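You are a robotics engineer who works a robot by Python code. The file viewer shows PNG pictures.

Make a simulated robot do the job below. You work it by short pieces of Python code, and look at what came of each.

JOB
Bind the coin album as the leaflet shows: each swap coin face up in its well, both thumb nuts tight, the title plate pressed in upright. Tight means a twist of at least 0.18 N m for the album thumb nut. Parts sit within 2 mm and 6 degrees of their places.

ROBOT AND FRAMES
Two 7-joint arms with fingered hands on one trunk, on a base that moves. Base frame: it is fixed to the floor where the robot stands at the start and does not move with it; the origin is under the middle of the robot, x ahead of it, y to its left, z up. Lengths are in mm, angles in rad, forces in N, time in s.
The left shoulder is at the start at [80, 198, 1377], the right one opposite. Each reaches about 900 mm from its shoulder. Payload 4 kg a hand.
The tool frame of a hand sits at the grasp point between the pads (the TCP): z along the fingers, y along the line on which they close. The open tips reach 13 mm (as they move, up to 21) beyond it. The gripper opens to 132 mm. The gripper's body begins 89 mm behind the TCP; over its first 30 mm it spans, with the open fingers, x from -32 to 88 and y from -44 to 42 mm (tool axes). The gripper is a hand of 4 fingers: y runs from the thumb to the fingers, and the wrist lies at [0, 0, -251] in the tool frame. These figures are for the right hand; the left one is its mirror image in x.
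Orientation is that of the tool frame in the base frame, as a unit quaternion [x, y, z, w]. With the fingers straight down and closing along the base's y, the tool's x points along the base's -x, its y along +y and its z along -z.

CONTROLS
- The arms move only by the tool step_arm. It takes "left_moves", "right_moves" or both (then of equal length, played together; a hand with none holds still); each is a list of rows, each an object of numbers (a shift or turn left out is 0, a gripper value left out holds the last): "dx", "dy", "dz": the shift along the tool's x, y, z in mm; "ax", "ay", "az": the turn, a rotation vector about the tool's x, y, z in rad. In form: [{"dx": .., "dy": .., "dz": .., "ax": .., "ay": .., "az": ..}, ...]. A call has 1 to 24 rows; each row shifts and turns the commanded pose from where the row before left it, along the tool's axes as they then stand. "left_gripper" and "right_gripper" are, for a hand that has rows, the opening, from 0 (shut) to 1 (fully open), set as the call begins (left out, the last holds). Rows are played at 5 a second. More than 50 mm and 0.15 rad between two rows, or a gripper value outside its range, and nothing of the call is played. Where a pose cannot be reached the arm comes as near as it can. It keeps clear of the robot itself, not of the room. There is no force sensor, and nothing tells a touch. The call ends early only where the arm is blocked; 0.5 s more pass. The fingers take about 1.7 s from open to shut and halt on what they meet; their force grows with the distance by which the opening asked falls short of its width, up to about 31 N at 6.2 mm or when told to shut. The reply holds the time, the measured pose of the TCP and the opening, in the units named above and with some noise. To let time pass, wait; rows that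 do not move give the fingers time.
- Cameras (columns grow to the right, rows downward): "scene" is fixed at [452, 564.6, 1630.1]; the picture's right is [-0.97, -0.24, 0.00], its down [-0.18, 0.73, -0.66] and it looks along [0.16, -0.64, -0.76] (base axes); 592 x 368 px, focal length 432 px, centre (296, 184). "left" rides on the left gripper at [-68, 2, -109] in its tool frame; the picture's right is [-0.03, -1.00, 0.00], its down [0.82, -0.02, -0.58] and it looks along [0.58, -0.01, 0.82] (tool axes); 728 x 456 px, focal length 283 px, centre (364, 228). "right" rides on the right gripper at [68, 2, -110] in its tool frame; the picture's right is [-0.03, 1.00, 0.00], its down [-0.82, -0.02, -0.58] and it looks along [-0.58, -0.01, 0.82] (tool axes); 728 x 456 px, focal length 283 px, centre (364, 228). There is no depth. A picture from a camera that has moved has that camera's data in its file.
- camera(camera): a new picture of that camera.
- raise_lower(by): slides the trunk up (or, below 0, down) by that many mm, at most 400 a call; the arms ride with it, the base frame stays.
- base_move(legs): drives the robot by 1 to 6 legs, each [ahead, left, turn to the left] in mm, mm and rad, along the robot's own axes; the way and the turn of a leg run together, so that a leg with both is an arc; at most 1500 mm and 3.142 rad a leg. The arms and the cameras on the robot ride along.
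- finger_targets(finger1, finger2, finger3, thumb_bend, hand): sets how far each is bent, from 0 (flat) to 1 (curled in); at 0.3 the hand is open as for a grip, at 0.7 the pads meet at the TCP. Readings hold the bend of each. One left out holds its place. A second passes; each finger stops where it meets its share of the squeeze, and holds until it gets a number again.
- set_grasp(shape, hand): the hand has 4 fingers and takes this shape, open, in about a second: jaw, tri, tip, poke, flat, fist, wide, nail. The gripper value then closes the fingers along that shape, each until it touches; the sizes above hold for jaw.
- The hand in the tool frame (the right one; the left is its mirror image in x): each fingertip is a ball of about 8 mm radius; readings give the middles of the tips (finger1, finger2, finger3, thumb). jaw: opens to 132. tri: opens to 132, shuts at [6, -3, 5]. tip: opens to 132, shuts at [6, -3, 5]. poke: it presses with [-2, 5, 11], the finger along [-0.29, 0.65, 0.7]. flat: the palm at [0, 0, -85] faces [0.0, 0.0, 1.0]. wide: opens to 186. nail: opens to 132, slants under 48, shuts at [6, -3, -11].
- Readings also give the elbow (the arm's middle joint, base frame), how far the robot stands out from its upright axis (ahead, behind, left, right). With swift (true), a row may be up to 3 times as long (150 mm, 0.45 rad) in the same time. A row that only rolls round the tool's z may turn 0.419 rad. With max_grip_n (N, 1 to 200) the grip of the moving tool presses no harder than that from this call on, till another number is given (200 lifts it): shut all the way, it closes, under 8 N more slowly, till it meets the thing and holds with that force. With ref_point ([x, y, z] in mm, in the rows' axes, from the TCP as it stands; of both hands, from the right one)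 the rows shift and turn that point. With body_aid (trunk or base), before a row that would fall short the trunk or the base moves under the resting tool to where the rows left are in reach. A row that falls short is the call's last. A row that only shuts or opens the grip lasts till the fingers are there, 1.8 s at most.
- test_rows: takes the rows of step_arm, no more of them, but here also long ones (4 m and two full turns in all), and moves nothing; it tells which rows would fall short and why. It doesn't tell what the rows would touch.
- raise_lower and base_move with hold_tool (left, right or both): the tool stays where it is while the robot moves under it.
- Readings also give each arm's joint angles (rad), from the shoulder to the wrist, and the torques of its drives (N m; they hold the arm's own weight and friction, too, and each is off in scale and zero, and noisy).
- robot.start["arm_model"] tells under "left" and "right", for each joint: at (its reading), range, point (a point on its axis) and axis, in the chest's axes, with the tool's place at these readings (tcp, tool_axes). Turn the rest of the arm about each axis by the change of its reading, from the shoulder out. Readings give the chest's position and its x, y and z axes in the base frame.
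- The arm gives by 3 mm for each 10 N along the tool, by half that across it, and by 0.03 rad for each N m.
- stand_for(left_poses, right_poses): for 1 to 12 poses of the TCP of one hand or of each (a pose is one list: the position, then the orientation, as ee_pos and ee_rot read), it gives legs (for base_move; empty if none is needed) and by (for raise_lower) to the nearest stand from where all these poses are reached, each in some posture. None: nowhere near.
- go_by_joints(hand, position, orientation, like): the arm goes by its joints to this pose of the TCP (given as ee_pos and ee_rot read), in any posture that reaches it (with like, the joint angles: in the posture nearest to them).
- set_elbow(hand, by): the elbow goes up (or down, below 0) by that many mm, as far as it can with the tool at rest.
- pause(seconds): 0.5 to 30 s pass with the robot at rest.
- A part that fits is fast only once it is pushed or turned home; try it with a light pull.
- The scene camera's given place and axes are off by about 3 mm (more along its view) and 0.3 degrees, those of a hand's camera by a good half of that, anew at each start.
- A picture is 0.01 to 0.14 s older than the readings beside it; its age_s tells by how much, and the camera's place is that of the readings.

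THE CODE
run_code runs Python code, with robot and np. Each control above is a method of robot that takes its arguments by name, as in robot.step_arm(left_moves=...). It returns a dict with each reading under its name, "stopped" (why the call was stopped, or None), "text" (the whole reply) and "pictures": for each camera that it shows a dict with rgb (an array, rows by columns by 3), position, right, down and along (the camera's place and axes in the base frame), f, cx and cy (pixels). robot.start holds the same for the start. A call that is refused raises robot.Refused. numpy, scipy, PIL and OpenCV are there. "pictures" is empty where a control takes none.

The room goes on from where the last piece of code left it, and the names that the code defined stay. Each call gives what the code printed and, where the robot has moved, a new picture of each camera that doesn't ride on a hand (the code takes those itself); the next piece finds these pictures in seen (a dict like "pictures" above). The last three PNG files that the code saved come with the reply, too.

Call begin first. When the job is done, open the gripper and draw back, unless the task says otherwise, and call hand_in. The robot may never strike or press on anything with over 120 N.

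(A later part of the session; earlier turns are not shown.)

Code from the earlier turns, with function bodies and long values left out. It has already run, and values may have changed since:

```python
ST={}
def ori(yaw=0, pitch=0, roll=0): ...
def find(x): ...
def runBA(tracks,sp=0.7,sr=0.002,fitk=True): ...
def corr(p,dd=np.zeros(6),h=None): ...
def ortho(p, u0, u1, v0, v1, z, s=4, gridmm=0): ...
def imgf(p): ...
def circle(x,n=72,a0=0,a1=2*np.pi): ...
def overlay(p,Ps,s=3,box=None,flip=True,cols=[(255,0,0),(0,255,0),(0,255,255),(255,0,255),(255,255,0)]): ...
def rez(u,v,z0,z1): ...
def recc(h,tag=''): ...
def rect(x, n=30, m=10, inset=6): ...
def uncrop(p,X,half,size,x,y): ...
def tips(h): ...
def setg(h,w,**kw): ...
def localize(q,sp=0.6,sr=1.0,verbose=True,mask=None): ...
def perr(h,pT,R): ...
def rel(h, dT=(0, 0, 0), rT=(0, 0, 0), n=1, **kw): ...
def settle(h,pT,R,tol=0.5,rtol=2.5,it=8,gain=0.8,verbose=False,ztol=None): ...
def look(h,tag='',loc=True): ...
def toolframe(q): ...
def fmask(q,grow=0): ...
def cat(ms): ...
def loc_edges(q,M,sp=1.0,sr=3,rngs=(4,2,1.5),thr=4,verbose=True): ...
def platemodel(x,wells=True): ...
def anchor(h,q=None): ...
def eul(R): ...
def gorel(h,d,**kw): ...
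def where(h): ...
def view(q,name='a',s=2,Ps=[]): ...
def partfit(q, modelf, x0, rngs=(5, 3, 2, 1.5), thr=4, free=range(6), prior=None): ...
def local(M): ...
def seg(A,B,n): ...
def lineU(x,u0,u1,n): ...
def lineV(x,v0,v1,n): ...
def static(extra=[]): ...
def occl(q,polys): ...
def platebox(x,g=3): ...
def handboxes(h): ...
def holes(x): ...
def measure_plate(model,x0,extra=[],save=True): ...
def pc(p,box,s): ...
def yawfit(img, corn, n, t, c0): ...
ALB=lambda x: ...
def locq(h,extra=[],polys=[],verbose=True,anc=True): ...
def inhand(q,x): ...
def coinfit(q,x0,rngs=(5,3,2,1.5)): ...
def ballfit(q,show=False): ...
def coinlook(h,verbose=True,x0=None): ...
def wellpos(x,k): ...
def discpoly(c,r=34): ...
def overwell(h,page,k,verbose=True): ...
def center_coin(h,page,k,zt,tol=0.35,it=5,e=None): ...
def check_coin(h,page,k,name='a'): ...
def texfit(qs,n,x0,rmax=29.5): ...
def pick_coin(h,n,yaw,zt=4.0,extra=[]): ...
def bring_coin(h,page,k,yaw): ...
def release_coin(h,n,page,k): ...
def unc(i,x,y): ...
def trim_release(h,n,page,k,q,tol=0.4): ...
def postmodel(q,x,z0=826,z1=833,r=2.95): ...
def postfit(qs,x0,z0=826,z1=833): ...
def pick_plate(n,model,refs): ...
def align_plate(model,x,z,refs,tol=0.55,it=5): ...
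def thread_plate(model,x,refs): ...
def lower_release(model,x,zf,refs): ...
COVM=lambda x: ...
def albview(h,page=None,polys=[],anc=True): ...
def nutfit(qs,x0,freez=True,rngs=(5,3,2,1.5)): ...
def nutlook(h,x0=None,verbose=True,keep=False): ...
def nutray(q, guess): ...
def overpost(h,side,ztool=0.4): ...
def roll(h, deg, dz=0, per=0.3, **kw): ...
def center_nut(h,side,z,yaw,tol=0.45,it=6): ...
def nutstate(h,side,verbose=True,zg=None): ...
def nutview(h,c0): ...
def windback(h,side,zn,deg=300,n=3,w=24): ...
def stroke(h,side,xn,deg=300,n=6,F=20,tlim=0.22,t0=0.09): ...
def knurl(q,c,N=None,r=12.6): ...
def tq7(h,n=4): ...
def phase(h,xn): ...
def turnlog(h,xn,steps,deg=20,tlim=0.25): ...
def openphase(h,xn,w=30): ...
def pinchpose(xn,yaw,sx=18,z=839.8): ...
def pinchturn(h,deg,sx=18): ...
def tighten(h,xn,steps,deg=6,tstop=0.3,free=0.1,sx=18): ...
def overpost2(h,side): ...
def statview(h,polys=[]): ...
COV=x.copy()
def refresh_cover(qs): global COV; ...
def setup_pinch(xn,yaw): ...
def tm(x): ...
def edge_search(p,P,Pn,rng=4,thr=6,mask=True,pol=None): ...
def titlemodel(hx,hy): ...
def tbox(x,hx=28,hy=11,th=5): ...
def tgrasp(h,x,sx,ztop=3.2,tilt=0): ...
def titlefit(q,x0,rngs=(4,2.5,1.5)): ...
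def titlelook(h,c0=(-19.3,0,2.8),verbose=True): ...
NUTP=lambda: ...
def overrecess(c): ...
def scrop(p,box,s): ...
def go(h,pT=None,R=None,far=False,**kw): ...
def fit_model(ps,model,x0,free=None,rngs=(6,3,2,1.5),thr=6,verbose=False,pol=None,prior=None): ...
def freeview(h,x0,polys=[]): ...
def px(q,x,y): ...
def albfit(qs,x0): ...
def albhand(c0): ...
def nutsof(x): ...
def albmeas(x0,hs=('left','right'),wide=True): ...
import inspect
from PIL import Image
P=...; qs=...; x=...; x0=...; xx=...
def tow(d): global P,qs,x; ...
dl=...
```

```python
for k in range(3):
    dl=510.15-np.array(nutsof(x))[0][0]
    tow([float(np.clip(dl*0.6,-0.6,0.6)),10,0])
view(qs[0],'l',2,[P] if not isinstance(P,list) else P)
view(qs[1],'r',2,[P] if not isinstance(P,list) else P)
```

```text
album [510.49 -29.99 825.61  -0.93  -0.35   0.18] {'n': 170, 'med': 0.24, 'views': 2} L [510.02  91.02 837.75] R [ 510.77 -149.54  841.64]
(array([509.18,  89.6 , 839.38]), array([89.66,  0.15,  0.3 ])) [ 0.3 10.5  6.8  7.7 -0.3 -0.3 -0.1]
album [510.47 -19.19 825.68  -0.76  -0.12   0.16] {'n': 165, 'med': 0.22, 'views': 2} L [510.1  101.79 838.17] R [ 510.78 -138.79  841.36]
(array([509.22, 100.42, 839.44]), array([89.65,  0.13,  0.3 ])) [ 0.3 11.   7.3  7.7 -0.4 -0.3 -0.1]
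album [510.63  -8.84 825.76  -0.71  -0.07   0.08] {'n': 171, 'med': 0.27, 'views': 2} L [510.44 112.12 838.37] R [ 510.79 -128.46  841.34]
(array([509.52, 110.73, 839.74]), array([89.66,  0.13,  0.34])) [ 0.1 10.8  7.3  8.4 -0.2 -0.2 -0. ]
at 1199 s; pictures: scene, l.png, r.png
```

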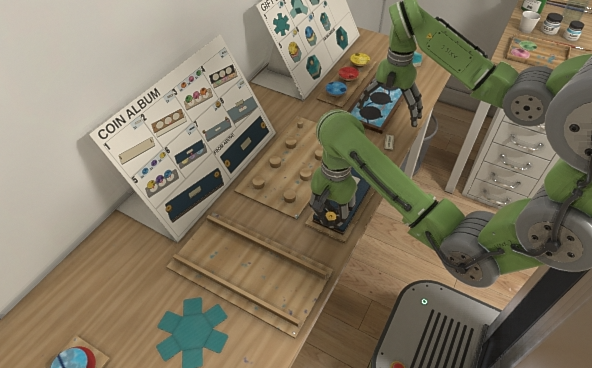

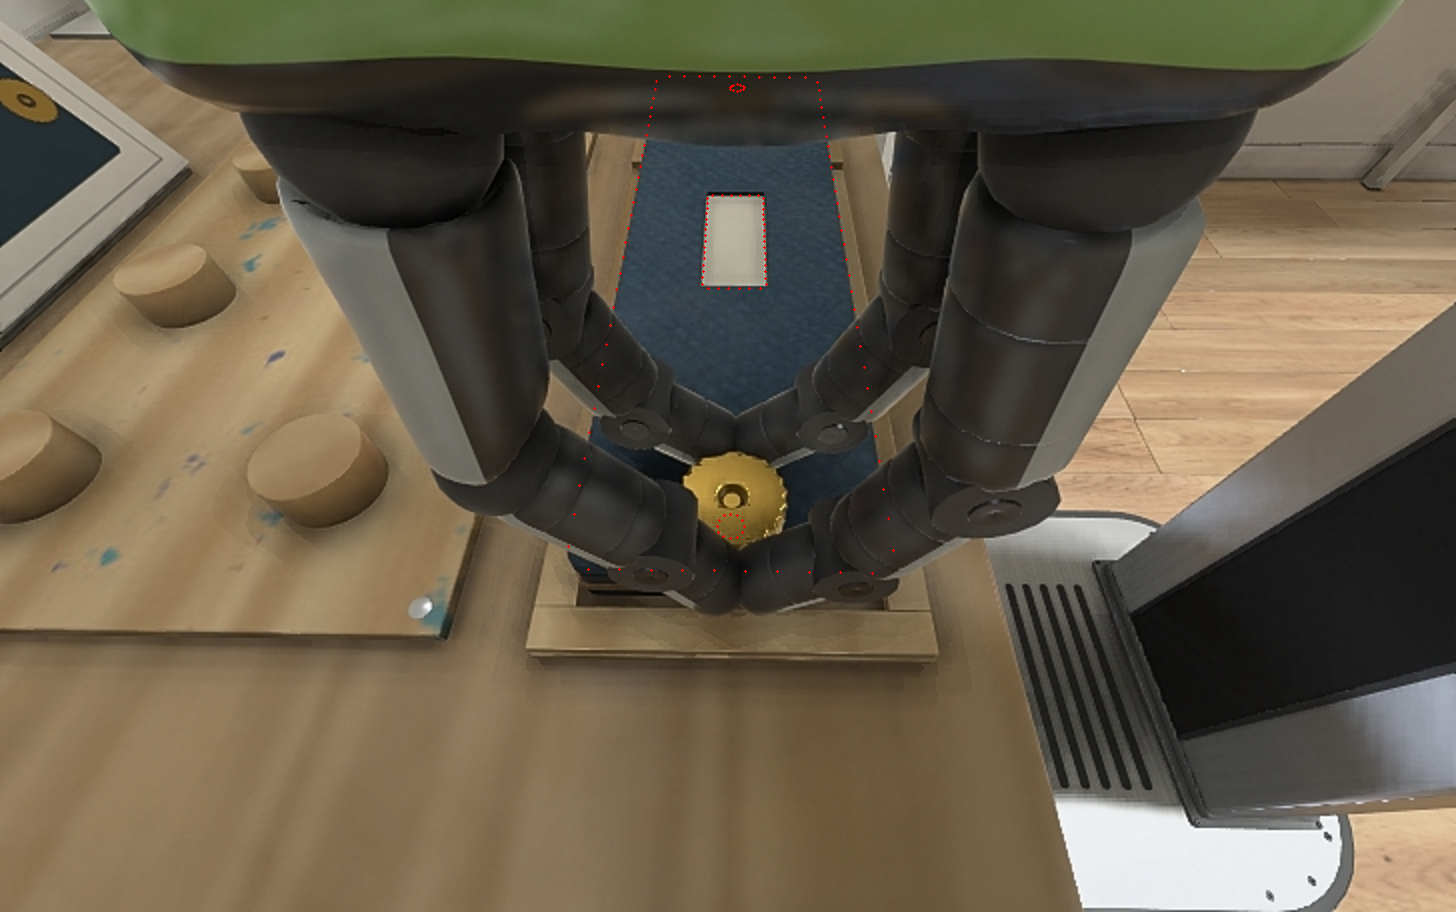

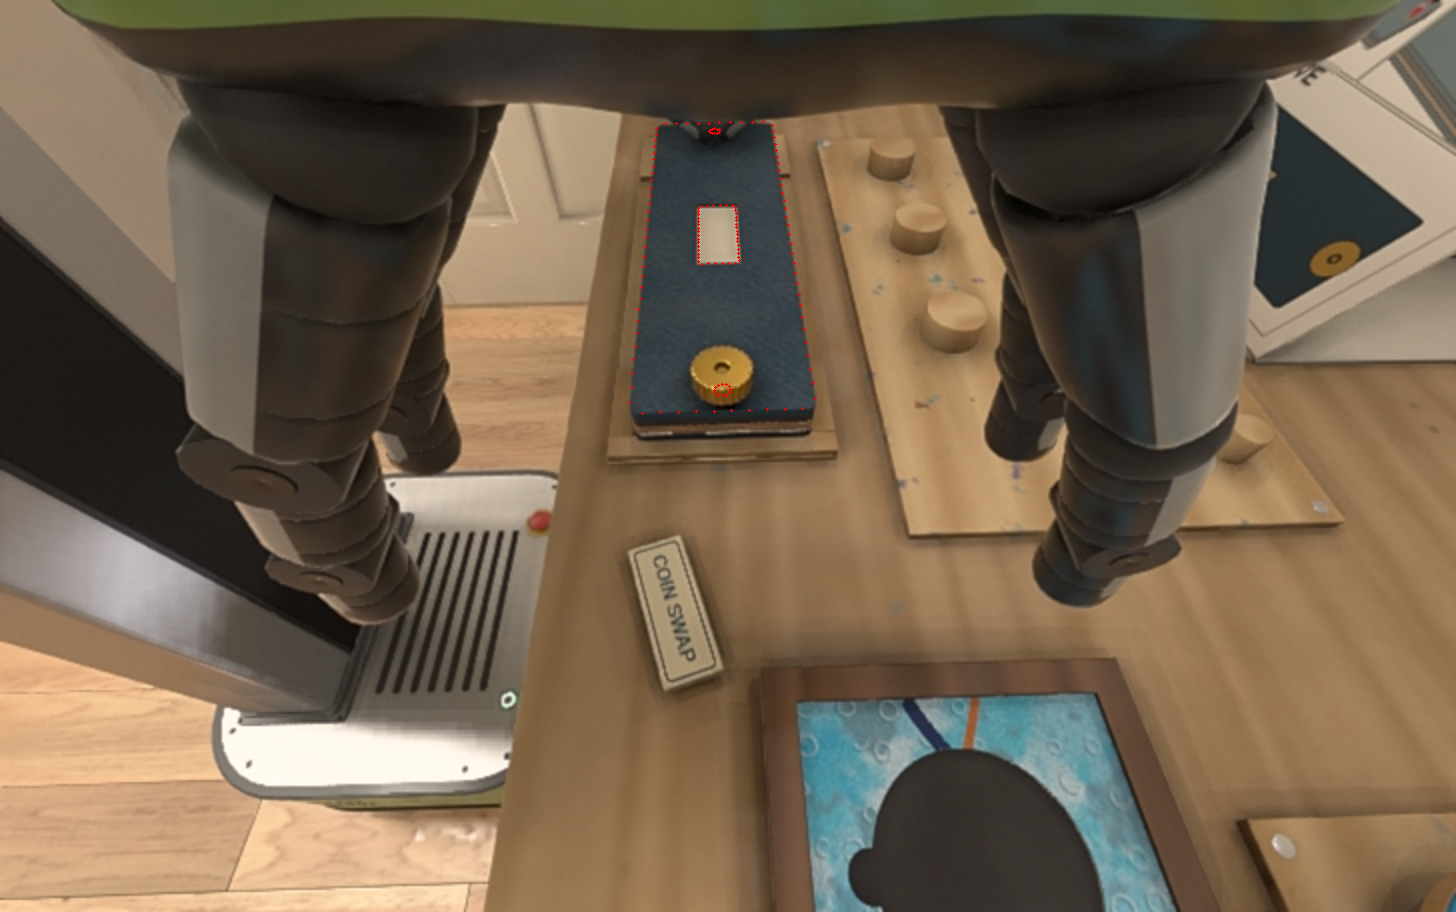

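```python
tow([0,1.7,0])
tow([0,1.5,0])
view(qs[0],'l',2,[P] if not isinstance(P,list) else P)
view(qs[1],'r',2,[P] if not isinstance(P,list) else P)
```

```text
album [510.87  -7.42 825.52  -0.86  -0.12  -0.04] {'n': 164, 'med': 0.27, 'views': 2} L [510.94 113.58 837.82] R [ 510.75 -126.99  841.41]
(array([510.09, 112.18, 839.48]), array([89.68,  0.1 ,  0.32])) [-0.1 10.7  6.9  8.2 -0.4 -0.6 -0.1]
album [510.67  -5.77 825.67  -0.74  -0.3    0.01] {'n': 170, 'med': 0.24, 'views': 2} L [510.59 115.21 838.2 ] R [ 510.61 -125.37  841.32]
(array([509.39, 113.73, 839.46]), array([89.68,  0.13,  0.31])) [-0.3  9.3  6.3  7.4 -0.2  0.1 -0.1]
at 1203 s; pictures: scene, l.png, r.png
```

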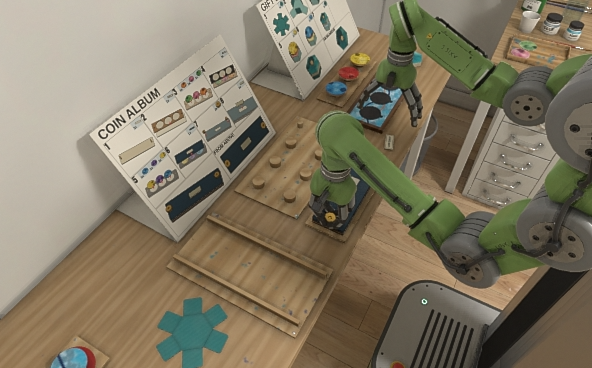

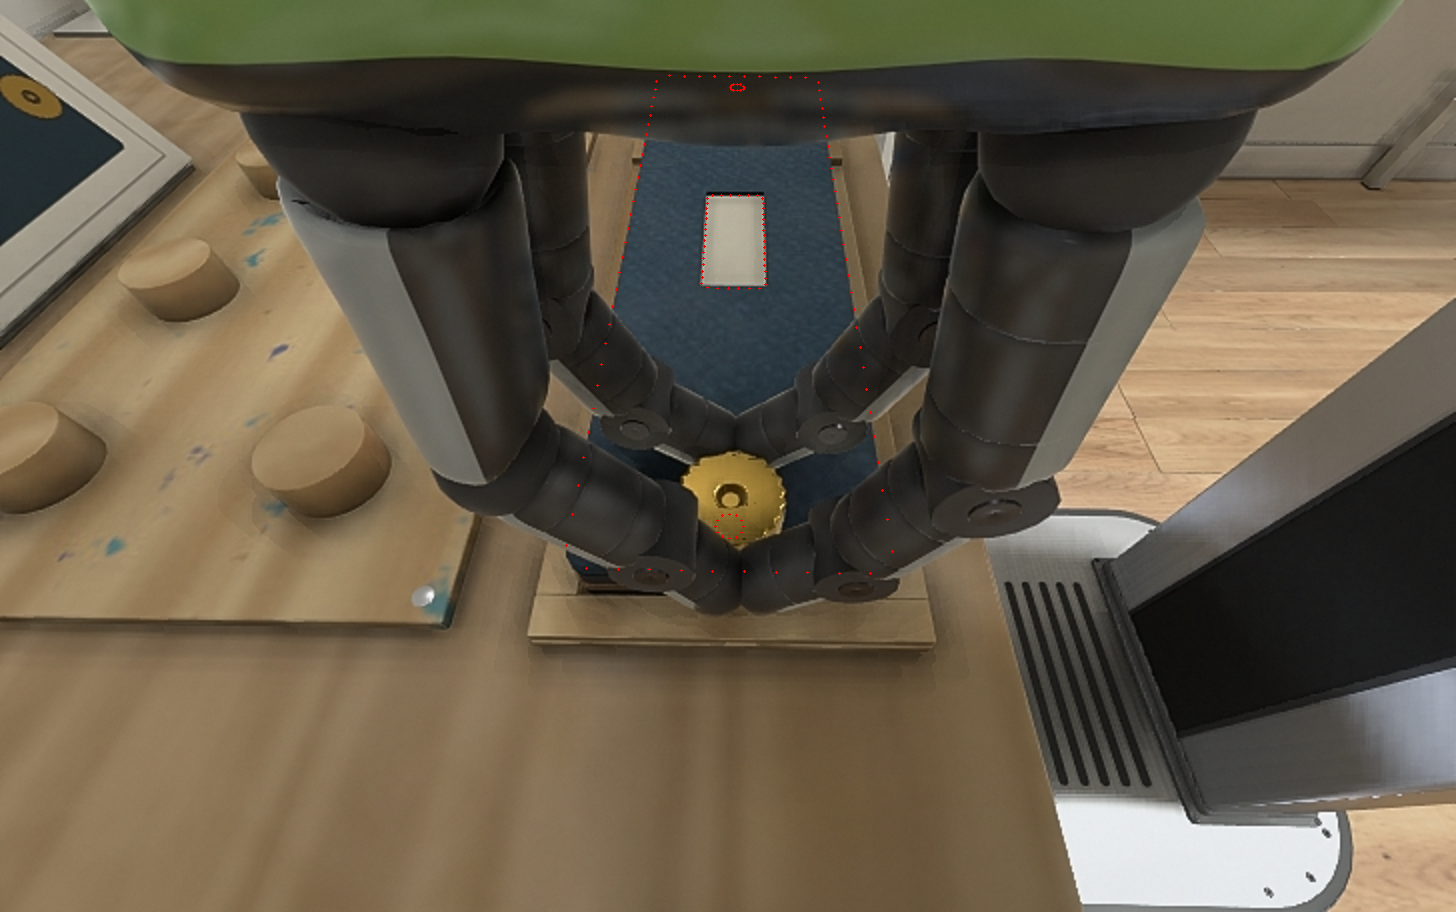

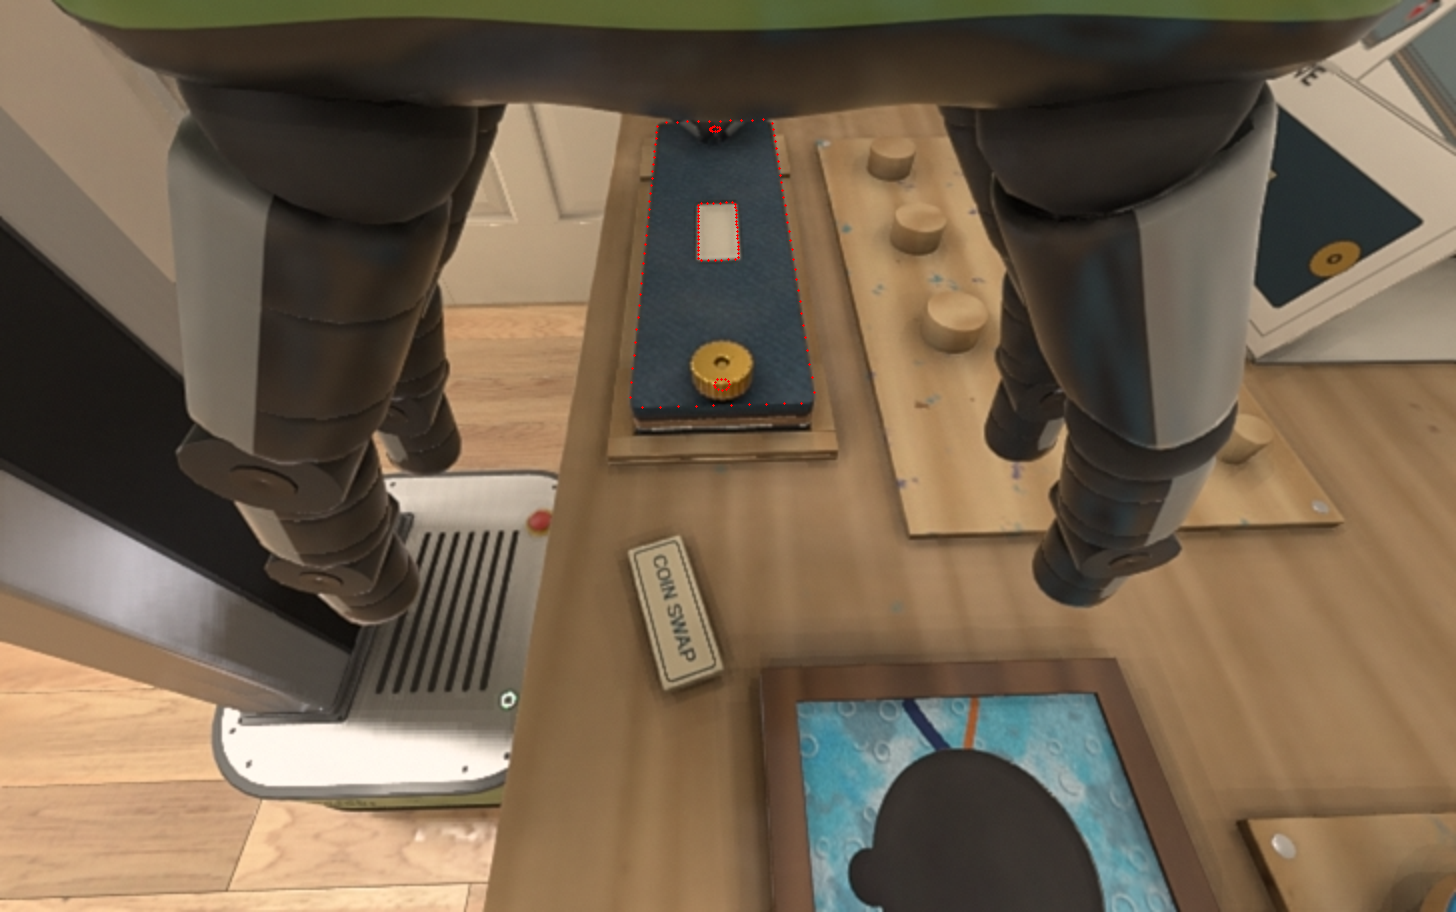

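```python
tow([-0.2,1.0,0])
def zoom(q,name,box,s=6):
    im=q['rgb'][::-1,::-1]
    x0,y0,x1,y1=[int(b/2) for b in box]
    Image.fromarray(np.ascontiguousarray(im[y0:y1,x0:x1])).resize(((x1-x0)*s,(y1-y0)*s),Image.BICUBIC).save(name+'.png')
print(type(qs[0]), qs[0].keys())
zoom(qs[0],'l',(500,480,960,680),6); zoom(qs[1],'r',(580,320,860,480),9)
```

```text
album [510.22  -4.97 823.41   0.01  -0.28   0.23] {'n': 166, 'med': 0.25, 'views': 2} L [509.67 115.83 837.53] R [ 510.63 -124.77  837.48]
(array([508.36, 114.4 , 838.9 ]), array([89.7 ,  0.14,  0.27])) [ 0.   9.8  6.7  8.  -0.3 -0.2 -0.1]
<class 'dict'> dict_keys(['position', 'right', 'down', 'along', 'f', 'cx', 'cy', 'age_s', 'rgb', 'h', 'tag', 'ee', 'st', 'dd', 'raw', 'mask', 'F_'])
at 1205 s; pictures: scene, l.png, r.png
```

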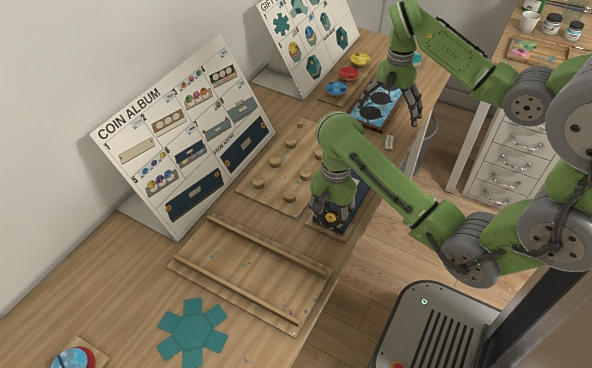

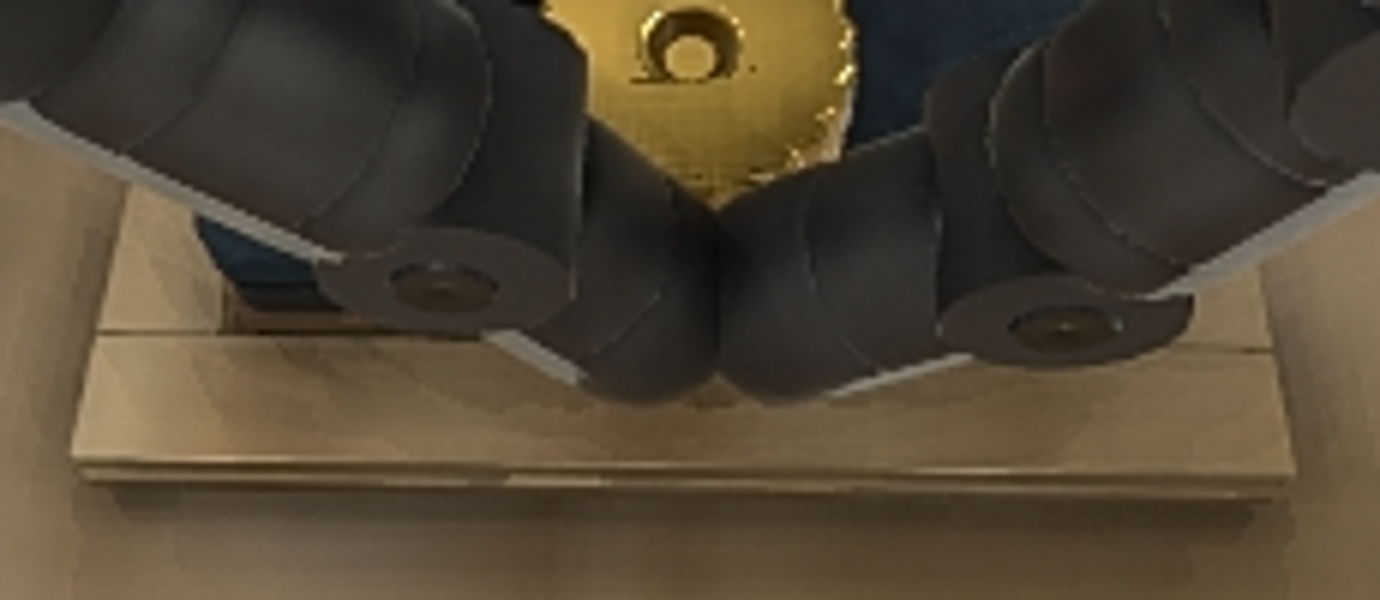

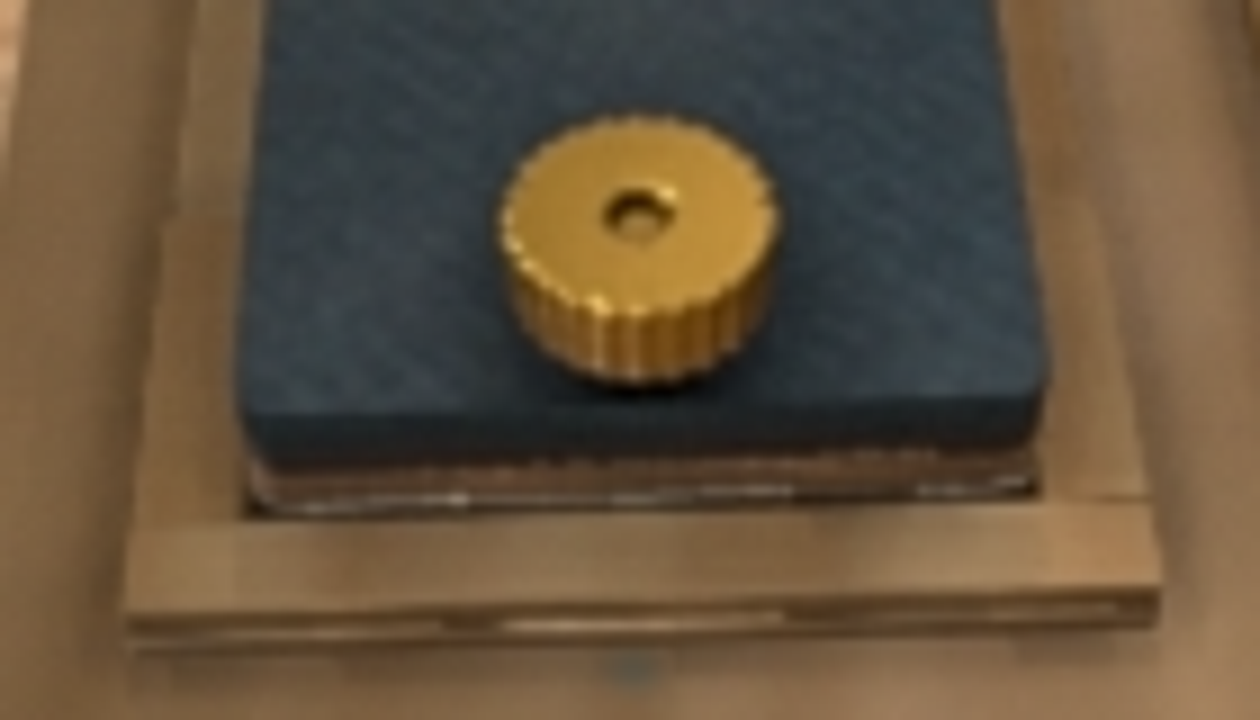

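```python
setg('left',26,max_grip_n=15)
gorel('left',[0,0,36],step=8)
go('left',[512,150,885],ori(90),step=15,grip=132)
xx,qs,P=albmeas(x)
print(COV)
view(qs[0],'l',2,[P] if not isinstance(P,list) else P)
print(where('left'),where('right'))
```

```text
album [510.9   -5.6  823.97  -0.07  -0.25  -0.05] {'n': 215, 'med': 0.24, 'views': 2} L [510.94 115.22 837.93] R [ 510.73 -125.38  838.21]
[510.06  -6.92 824.27   0.     0.     0.14]
(array([511.59, 151.54, 885.72]), array([90.03, -0.05, -0.2 ])) (array([ 510.75, -228.61,  904.11]), array([90.11, -0.24,  0.04]))
at 1209 s; pictures: scene, l.png
```

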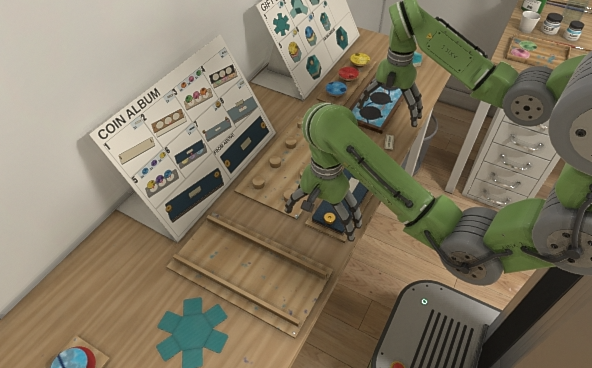

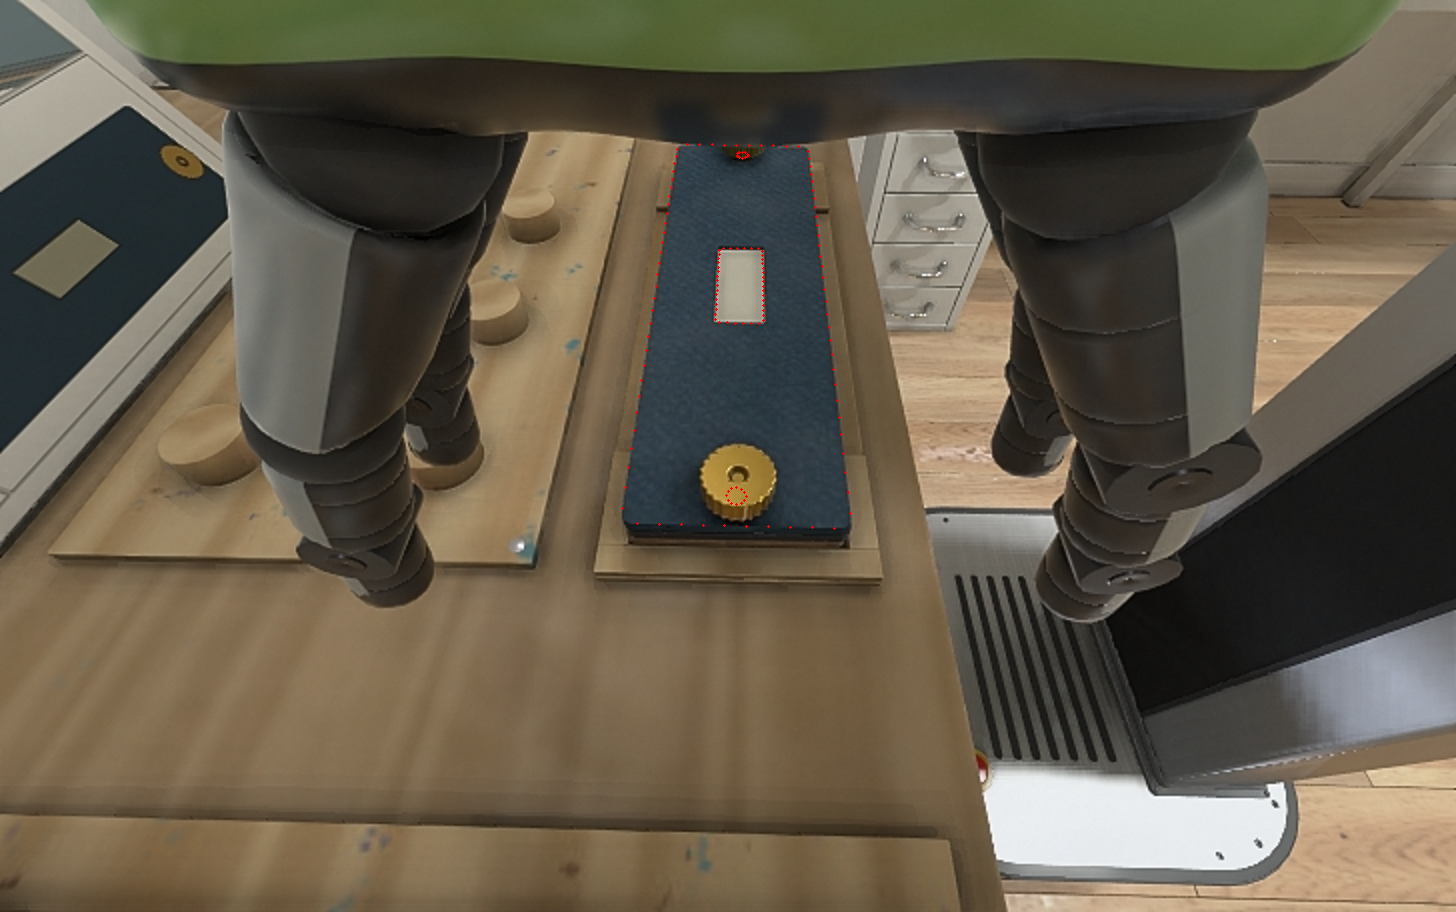

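```python
import dis
def src(f):
    try: return inspect.getsource(f)
    except Exception as e:
        out=[]
        for i in dis.get_instructions(f):
            if i.opname in('RESUME','PRECALL','PUSH_NULL','CACHE','POP_TOP'): continue
            out.append((i.argrepr if i.argrepr else i.opname) if i.opname.startswith(('LOAD','BINARY_OP','COMPARE','KW')) else (i.opname[:9]+(':'+i.argrepr if i.argrepr else '')))
        return ' '.join(out)
for n in ['setup_pinch','tighten','pinchturn','nutview','tq7']:
    print(n,'::',src(globals()[n]),'\n')
```

```text
setup_pinch :: def setup_pinch(xn,yaw):
    p,R=pinchpose(xn,yaw);go('right',p+[0,0,16],R,grip=40);go('right',p,R,step=6)
    for i in range(4):
        q=nutview('right',xn);anchor('right',q);x,info=nutray(q,xn);pt,Rt=toolframe(q);ih=Rt.T@(T2B(x)-pt);print(ih,where('right'))
        e=np.array([ih[0]-17.8,ih[1],0]);ez=839.8-B2T(pt)[2]
        if np.abs(e).max()<0.6 and abs(ez)<0.6: break
        gorel('right',(B2T(Rt@e)+[0,0,ez])*0.8)
    fr=tq7('right',6);print('free',fr)
    setg('right',0,max_grip_n=31);print(tips('right').tolist(),ST['right_gripper_width'],tq7('right'));return fr
 

tighten :: def tighten(h,xn,steps,deg=6,tstop=0.3,free=0.1,sx=18):
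    ph0,a,y0,q=phase(h,xn);tot=0;hand=0;stuck=0
    for k in range(steps):
        pinchturn(h,deg,sx);tm=ST[h+'_joint torques'][6]
        ph,a,y,q=phase(h,xn);t=tq7(h,3);dn=(ph0-ph+5)%15-5;tot+=dn;hand+=(y0-y+180)%360-180
        pt,Rt=toolframe(q);x,info=nutray(q,xn);ih=Rt.T@(T2B(x)-pt)
        print(k,'hand',round(hand,1),'nut',round(tot,1),'amp',round(a,2),'tq',round(tm-free,2),round(t-free,3),'nut in hand',ih,'nut at',x[:2]-xn[:2],tips(h)[:,1])
        ph0,y0=ph,y;stuck=stuck+1 if dn<1 else 0
        if abs(t-free)>tstop or stuck>=3: break
    return q
 

pinchturn :: def pinchturn(h,deg,sx=18):
    p,R=CMD[h];c=p+R.apply([sx,0,0]);R1=R*Rot.from_rotvec([0,0,np.radians(deg)]);p1=c-R1.apply([sx,0,0])
    go(h,B2T(p1),R1,astep=0.06)
 

nutview :: def nutview(h,c0):
    q=recc(h);PICS.pop();CP.pop()
    q['mask']=occl(q,[discpoly(c0,15),discpoly(c0-[0,0,9],15)])
    q=loc_edges(q,static([COVM(COV)]),sp=0.8,sr=1.5,verbose=False);q['mask']=fmask(q,-2.5);return q
 

tq7 :: def tq7(h,n=4):
    v=[]
    for i in range(n): upd(robot.pause(seconds=0.5));v.append(ST[h+'_joint torques'][6])
    return round(float(np.mean(v)),3)
at 1209 s; pictures: none, as the robot has not moved
```

```python
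COV=np.array([510.6,-5.5,824.27,0,0,0.0])
go('right',[505,-126,890],ori(0),step=25,grip=40)
q=statview('right',[discpoly(np.array([510.6,v,z]),15) for v in (115,-125.5) for z in (838,829)])
q2=statview('left')
refresh_cover([q,q2])
xR,info=nutray(q,np.array([510.6,-125.5,838.3])); print(xR,info)
xL,info=nutray(q2,np.array([510.6,115,838.3])); print(xL,info)
view(q,'r',2,[COVM(COV)[0]])
```

```text
cover [511.12  -5.28 824.27   0.     0.    -0.01] {'n': 172, 'med': 0.27, 'views': 2}
[ 511.31 -125.63  838.3 ] {'n': 26, 'med': 0.31, 'views': 1}
[510.38 114.99 838.3 ] {'n': 25, 'med': 0.29, 'views': 1}
at 1213 s; pictures: scene, r.png
```

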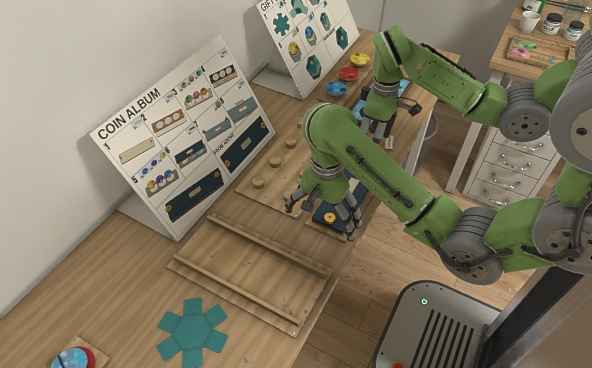

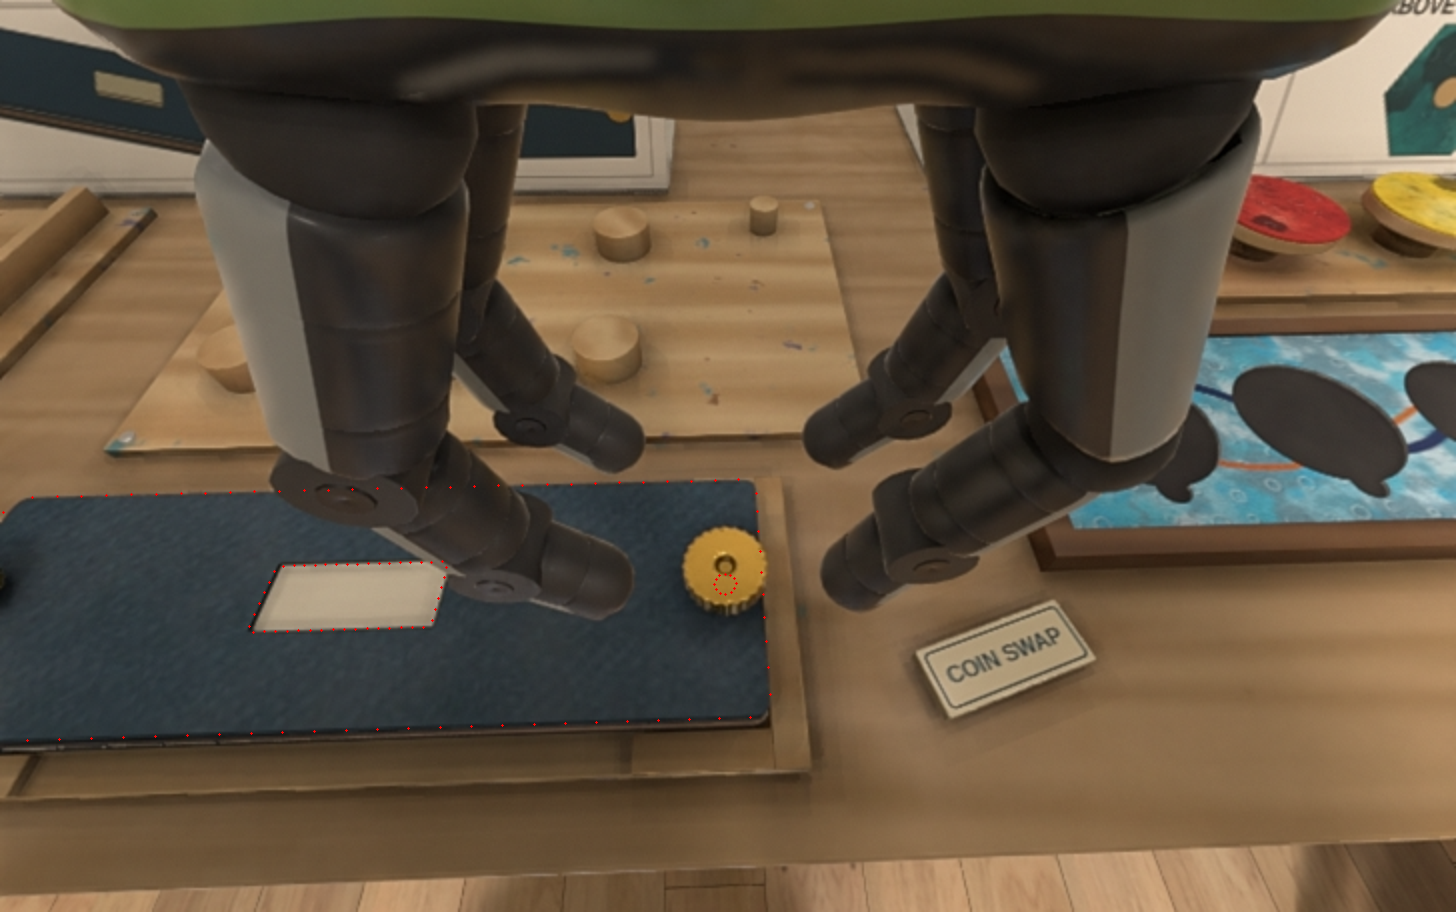

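```python
xR=np.array([511.1,-125.5,838.3])
p,R=pinchpose(xR,40); go('right',[p[0],p[1],868],R,step=15,grip=40)
fr=setup_pinch(xR,40)
q=tighten('right',xR,5,deg=3,tstop=0.26,free=fr)
view(q,'r',2)
```

```text
[17.78 -0.5   3.75] (array([ 524.4 , -113.21,  842.05]), array([40.12, -0.21,  0.21]))
[17.39  0.15  1.47] (array([ 524.36, -113.93,  839.78]), array([40.07, -0.06,  0.13]))
free 0.1
[[17.7, 19.4, 5.3], [-18.7, 12.3, 4.2], [-18.1, -11.3, 5.2], [19.0, -21.0, 5.1]] 19.5 0.09
go right [ 524.94 -114.67  839.78] [37.07 -0.06  0.13] read err [-3.45 -1.34 -0.18] [0.52 2.44 2.32] w 14.9
0 hand 3.0 nut 0.3 amp 0.22 tq 0.04 0.11 nut in hand [15.21  0.23  0.16] nut at [-0.04  0.59] [ 16.6   4.3  -3.9 -17.7]
1 hand 5.6 nut 0.8 amp 0.23 tq 0.17 0.187 nut in hand [15.1   0.08  0.11] nut at [-0.06  0.52] [ 16.6   4.3  -3.9 -17.7]
2 hand 9.0 nut 0.9 amp 0.22 tq 0.08 0.05 nut in hand [16.51  0.17  0.13] nut at [0.07 0.37] [ 16.6   4.3  -3.9 -17.7]
at 1233 s; pictures: scene, r.png
```

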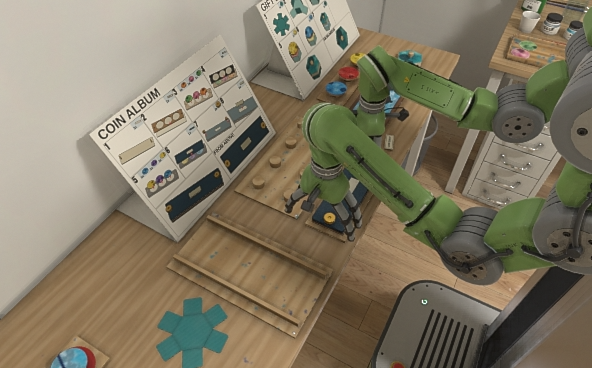

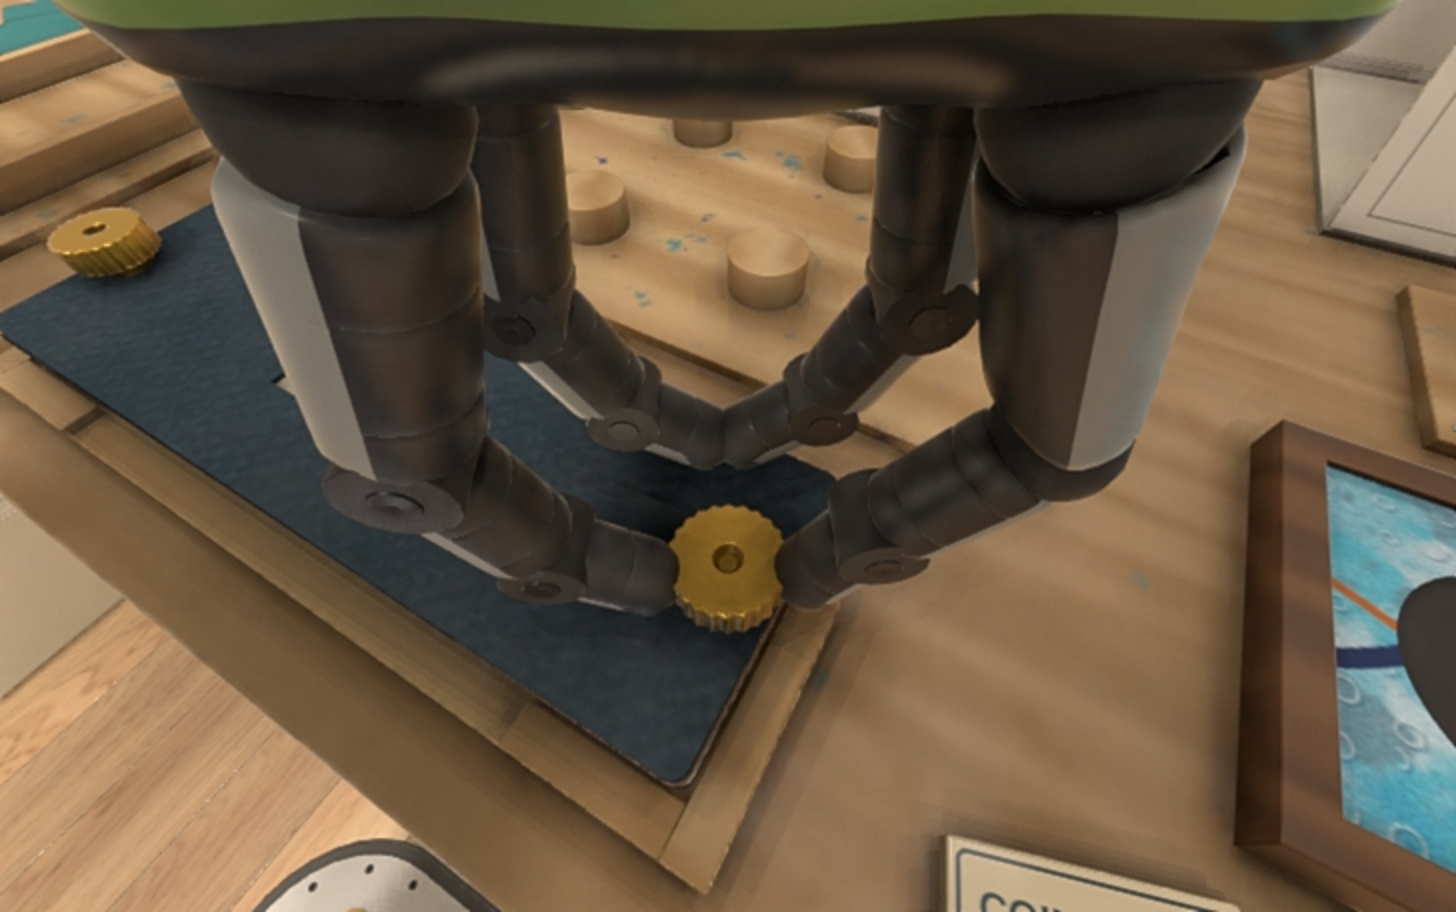

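```python
q=tighten('right',xR,5,deg=4,tstop=0.27,free=fr)
print(where('right'))
```

```text
0 hand 4.0 nut 0.1 amp 0.22 tq 0.08 0.143 nut in hand [16.87  0.14 -0.12] nut at [0.45 0.42] [ 16.6   4.3  -3.9 -16.6]
1 hand 7.8 nut 0.5 amp 0.23 tq 0.18 0.193 nut in hand [17.1   0.2   0.26] nut at [0.31 0.52] [ 16.6   4.3  -3.9 -16.6]
2 hand 11.5 nut 3.6 amp 0.21 tq 0.21 0.203 nut in hand [17.29  0.26  0.53] nut at [-0.16  0.18] [ 16.6   4.3  -3.9 -16.6]
3 hand 15.8 nut 7.1 amp 0.23 tq 0.23 0.207 nut in hand [17.38  0.32  0.42] nut at [ 0.07 -0.03] [ 16.6   4.3  -3.9 -16.6]
4 hand 19.7 nut 10.8 amp 0.21 tq 0.28 0.237 nut in hand [17.75  0.16  0.17] nut at [0.09 0.02] [ 16.6   4.3  -3.9 -16.6]
(array([ 528.25, -122.06,  839.76]), array([11.07, -0.06,  0.13]))
at 1248 s; pictures: scene
```

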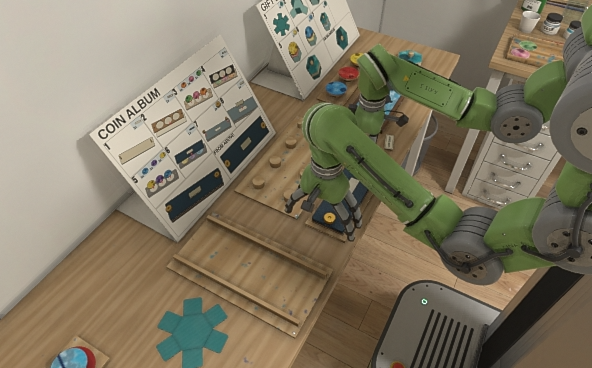

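```python
q=tighten('right',xR,7,deg=6,tstop=0.295,free=fr)
print(where('right'))
view(q,'r',2)
```

```text
0 hand 5.8 nut 5.1 amp 0.25 tq 0.21 0.227 nut in hand [17.6   0.28  0.28] nut at [ 0.13 -0.04] [ 16.6   4.3  -3.9 -16.6]
1 hand 11.9 nut 10.6 amp 0.23 tq 0.23 0.283 nut in hand [17.44  0.13  0.49] nut at [0.13 0.03] [ 16.6   4.3  -3.9 -16.5]
2 hand 17.9 nut 16.5 amp 0.25 tq 0.24 0.3 nut in hand [17.53  0.06  0.5 ] nut at [-0.14  0.01] [ 16.6   4.3  -3.9 -16.5]
(array([ 528.45, -127.69,  839.75]), array([-6.93, -0.06,  0.13]))
at 1257 s; pictures: scene, r.png
```

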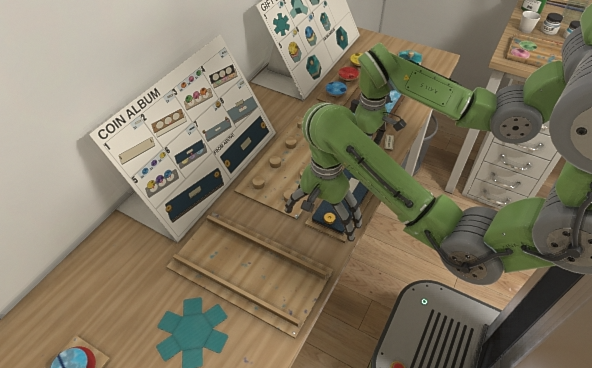

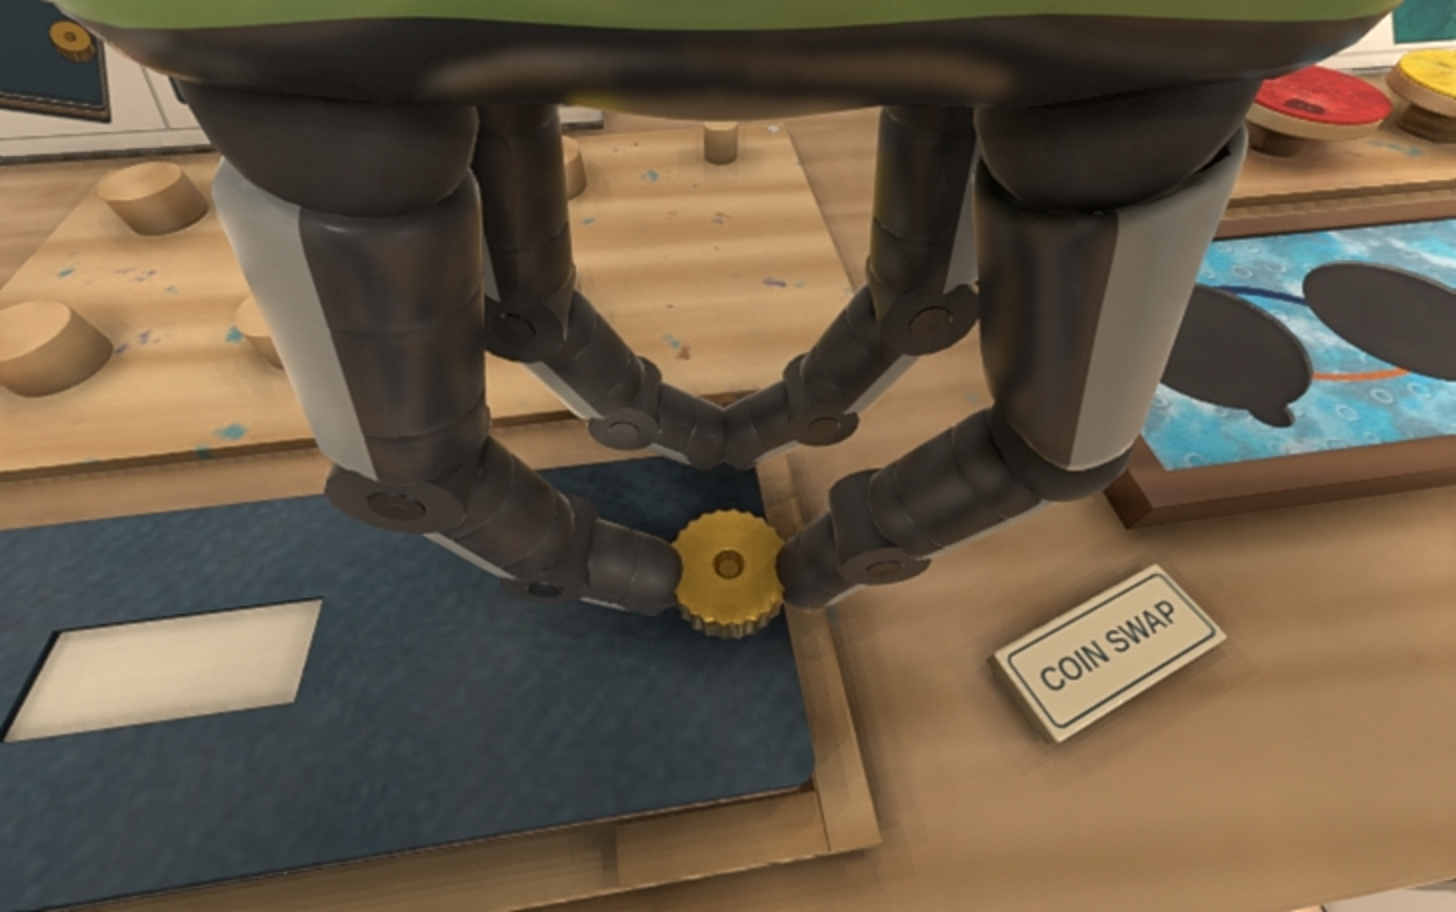

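```python
q=tighten('right',xR,2,deg=6,tstop=0.33,free=fr)
print(tq7('right',14)-fr)
```

```text
0 hand 6.3 nut 5.8 amp 0.22 tq 0.37 0.313 nut in hand [17.8  -0.03  0.27] nut at [0.16 0.11] [ 16.6   4.3  -3.9 -16.5]
1 hand 11.9 nut 10.3 amp 0.23 tq 0.27 0.31 nut in hand [17.74  0.15  0.34] nut at [0.09 0.11] [ 16.6   4.3  -3.9 -16.5]
0.30999999999999994
at 1271 s; pictures: scene
```

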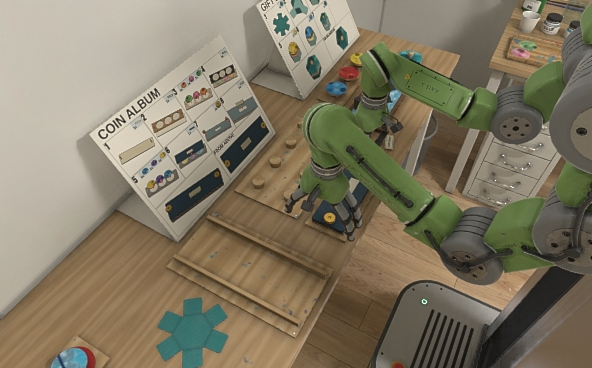

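```python
setg('right',40)
anchor('right',nutview('right',xR))
gorel('right',[0,0,40],step=8)
print('free',tq7('right',6))
go('left',[520,400,960],ori(90),step=30)
xL=np.array([510.7,115.0,838.3])
p,R=pinchpose(xL,40); go('right',[p[0],p[1],880],R,step=30,grip=40)
q=nutview('right',xL); anchor('right',q); xl,info=nutray(q,xL); print(xl,info,where('right'))
view(q,'r',2)
```

```text
free 0.093
[510.11 114.54 838.3 ] {'n': 25, 'med': 0.29, 'views': 1} (array([525.59, 125.24, 877.91]), array([39.87, -0.22, -0.04]))
at 1283 s; pictures: scene, r.png
```

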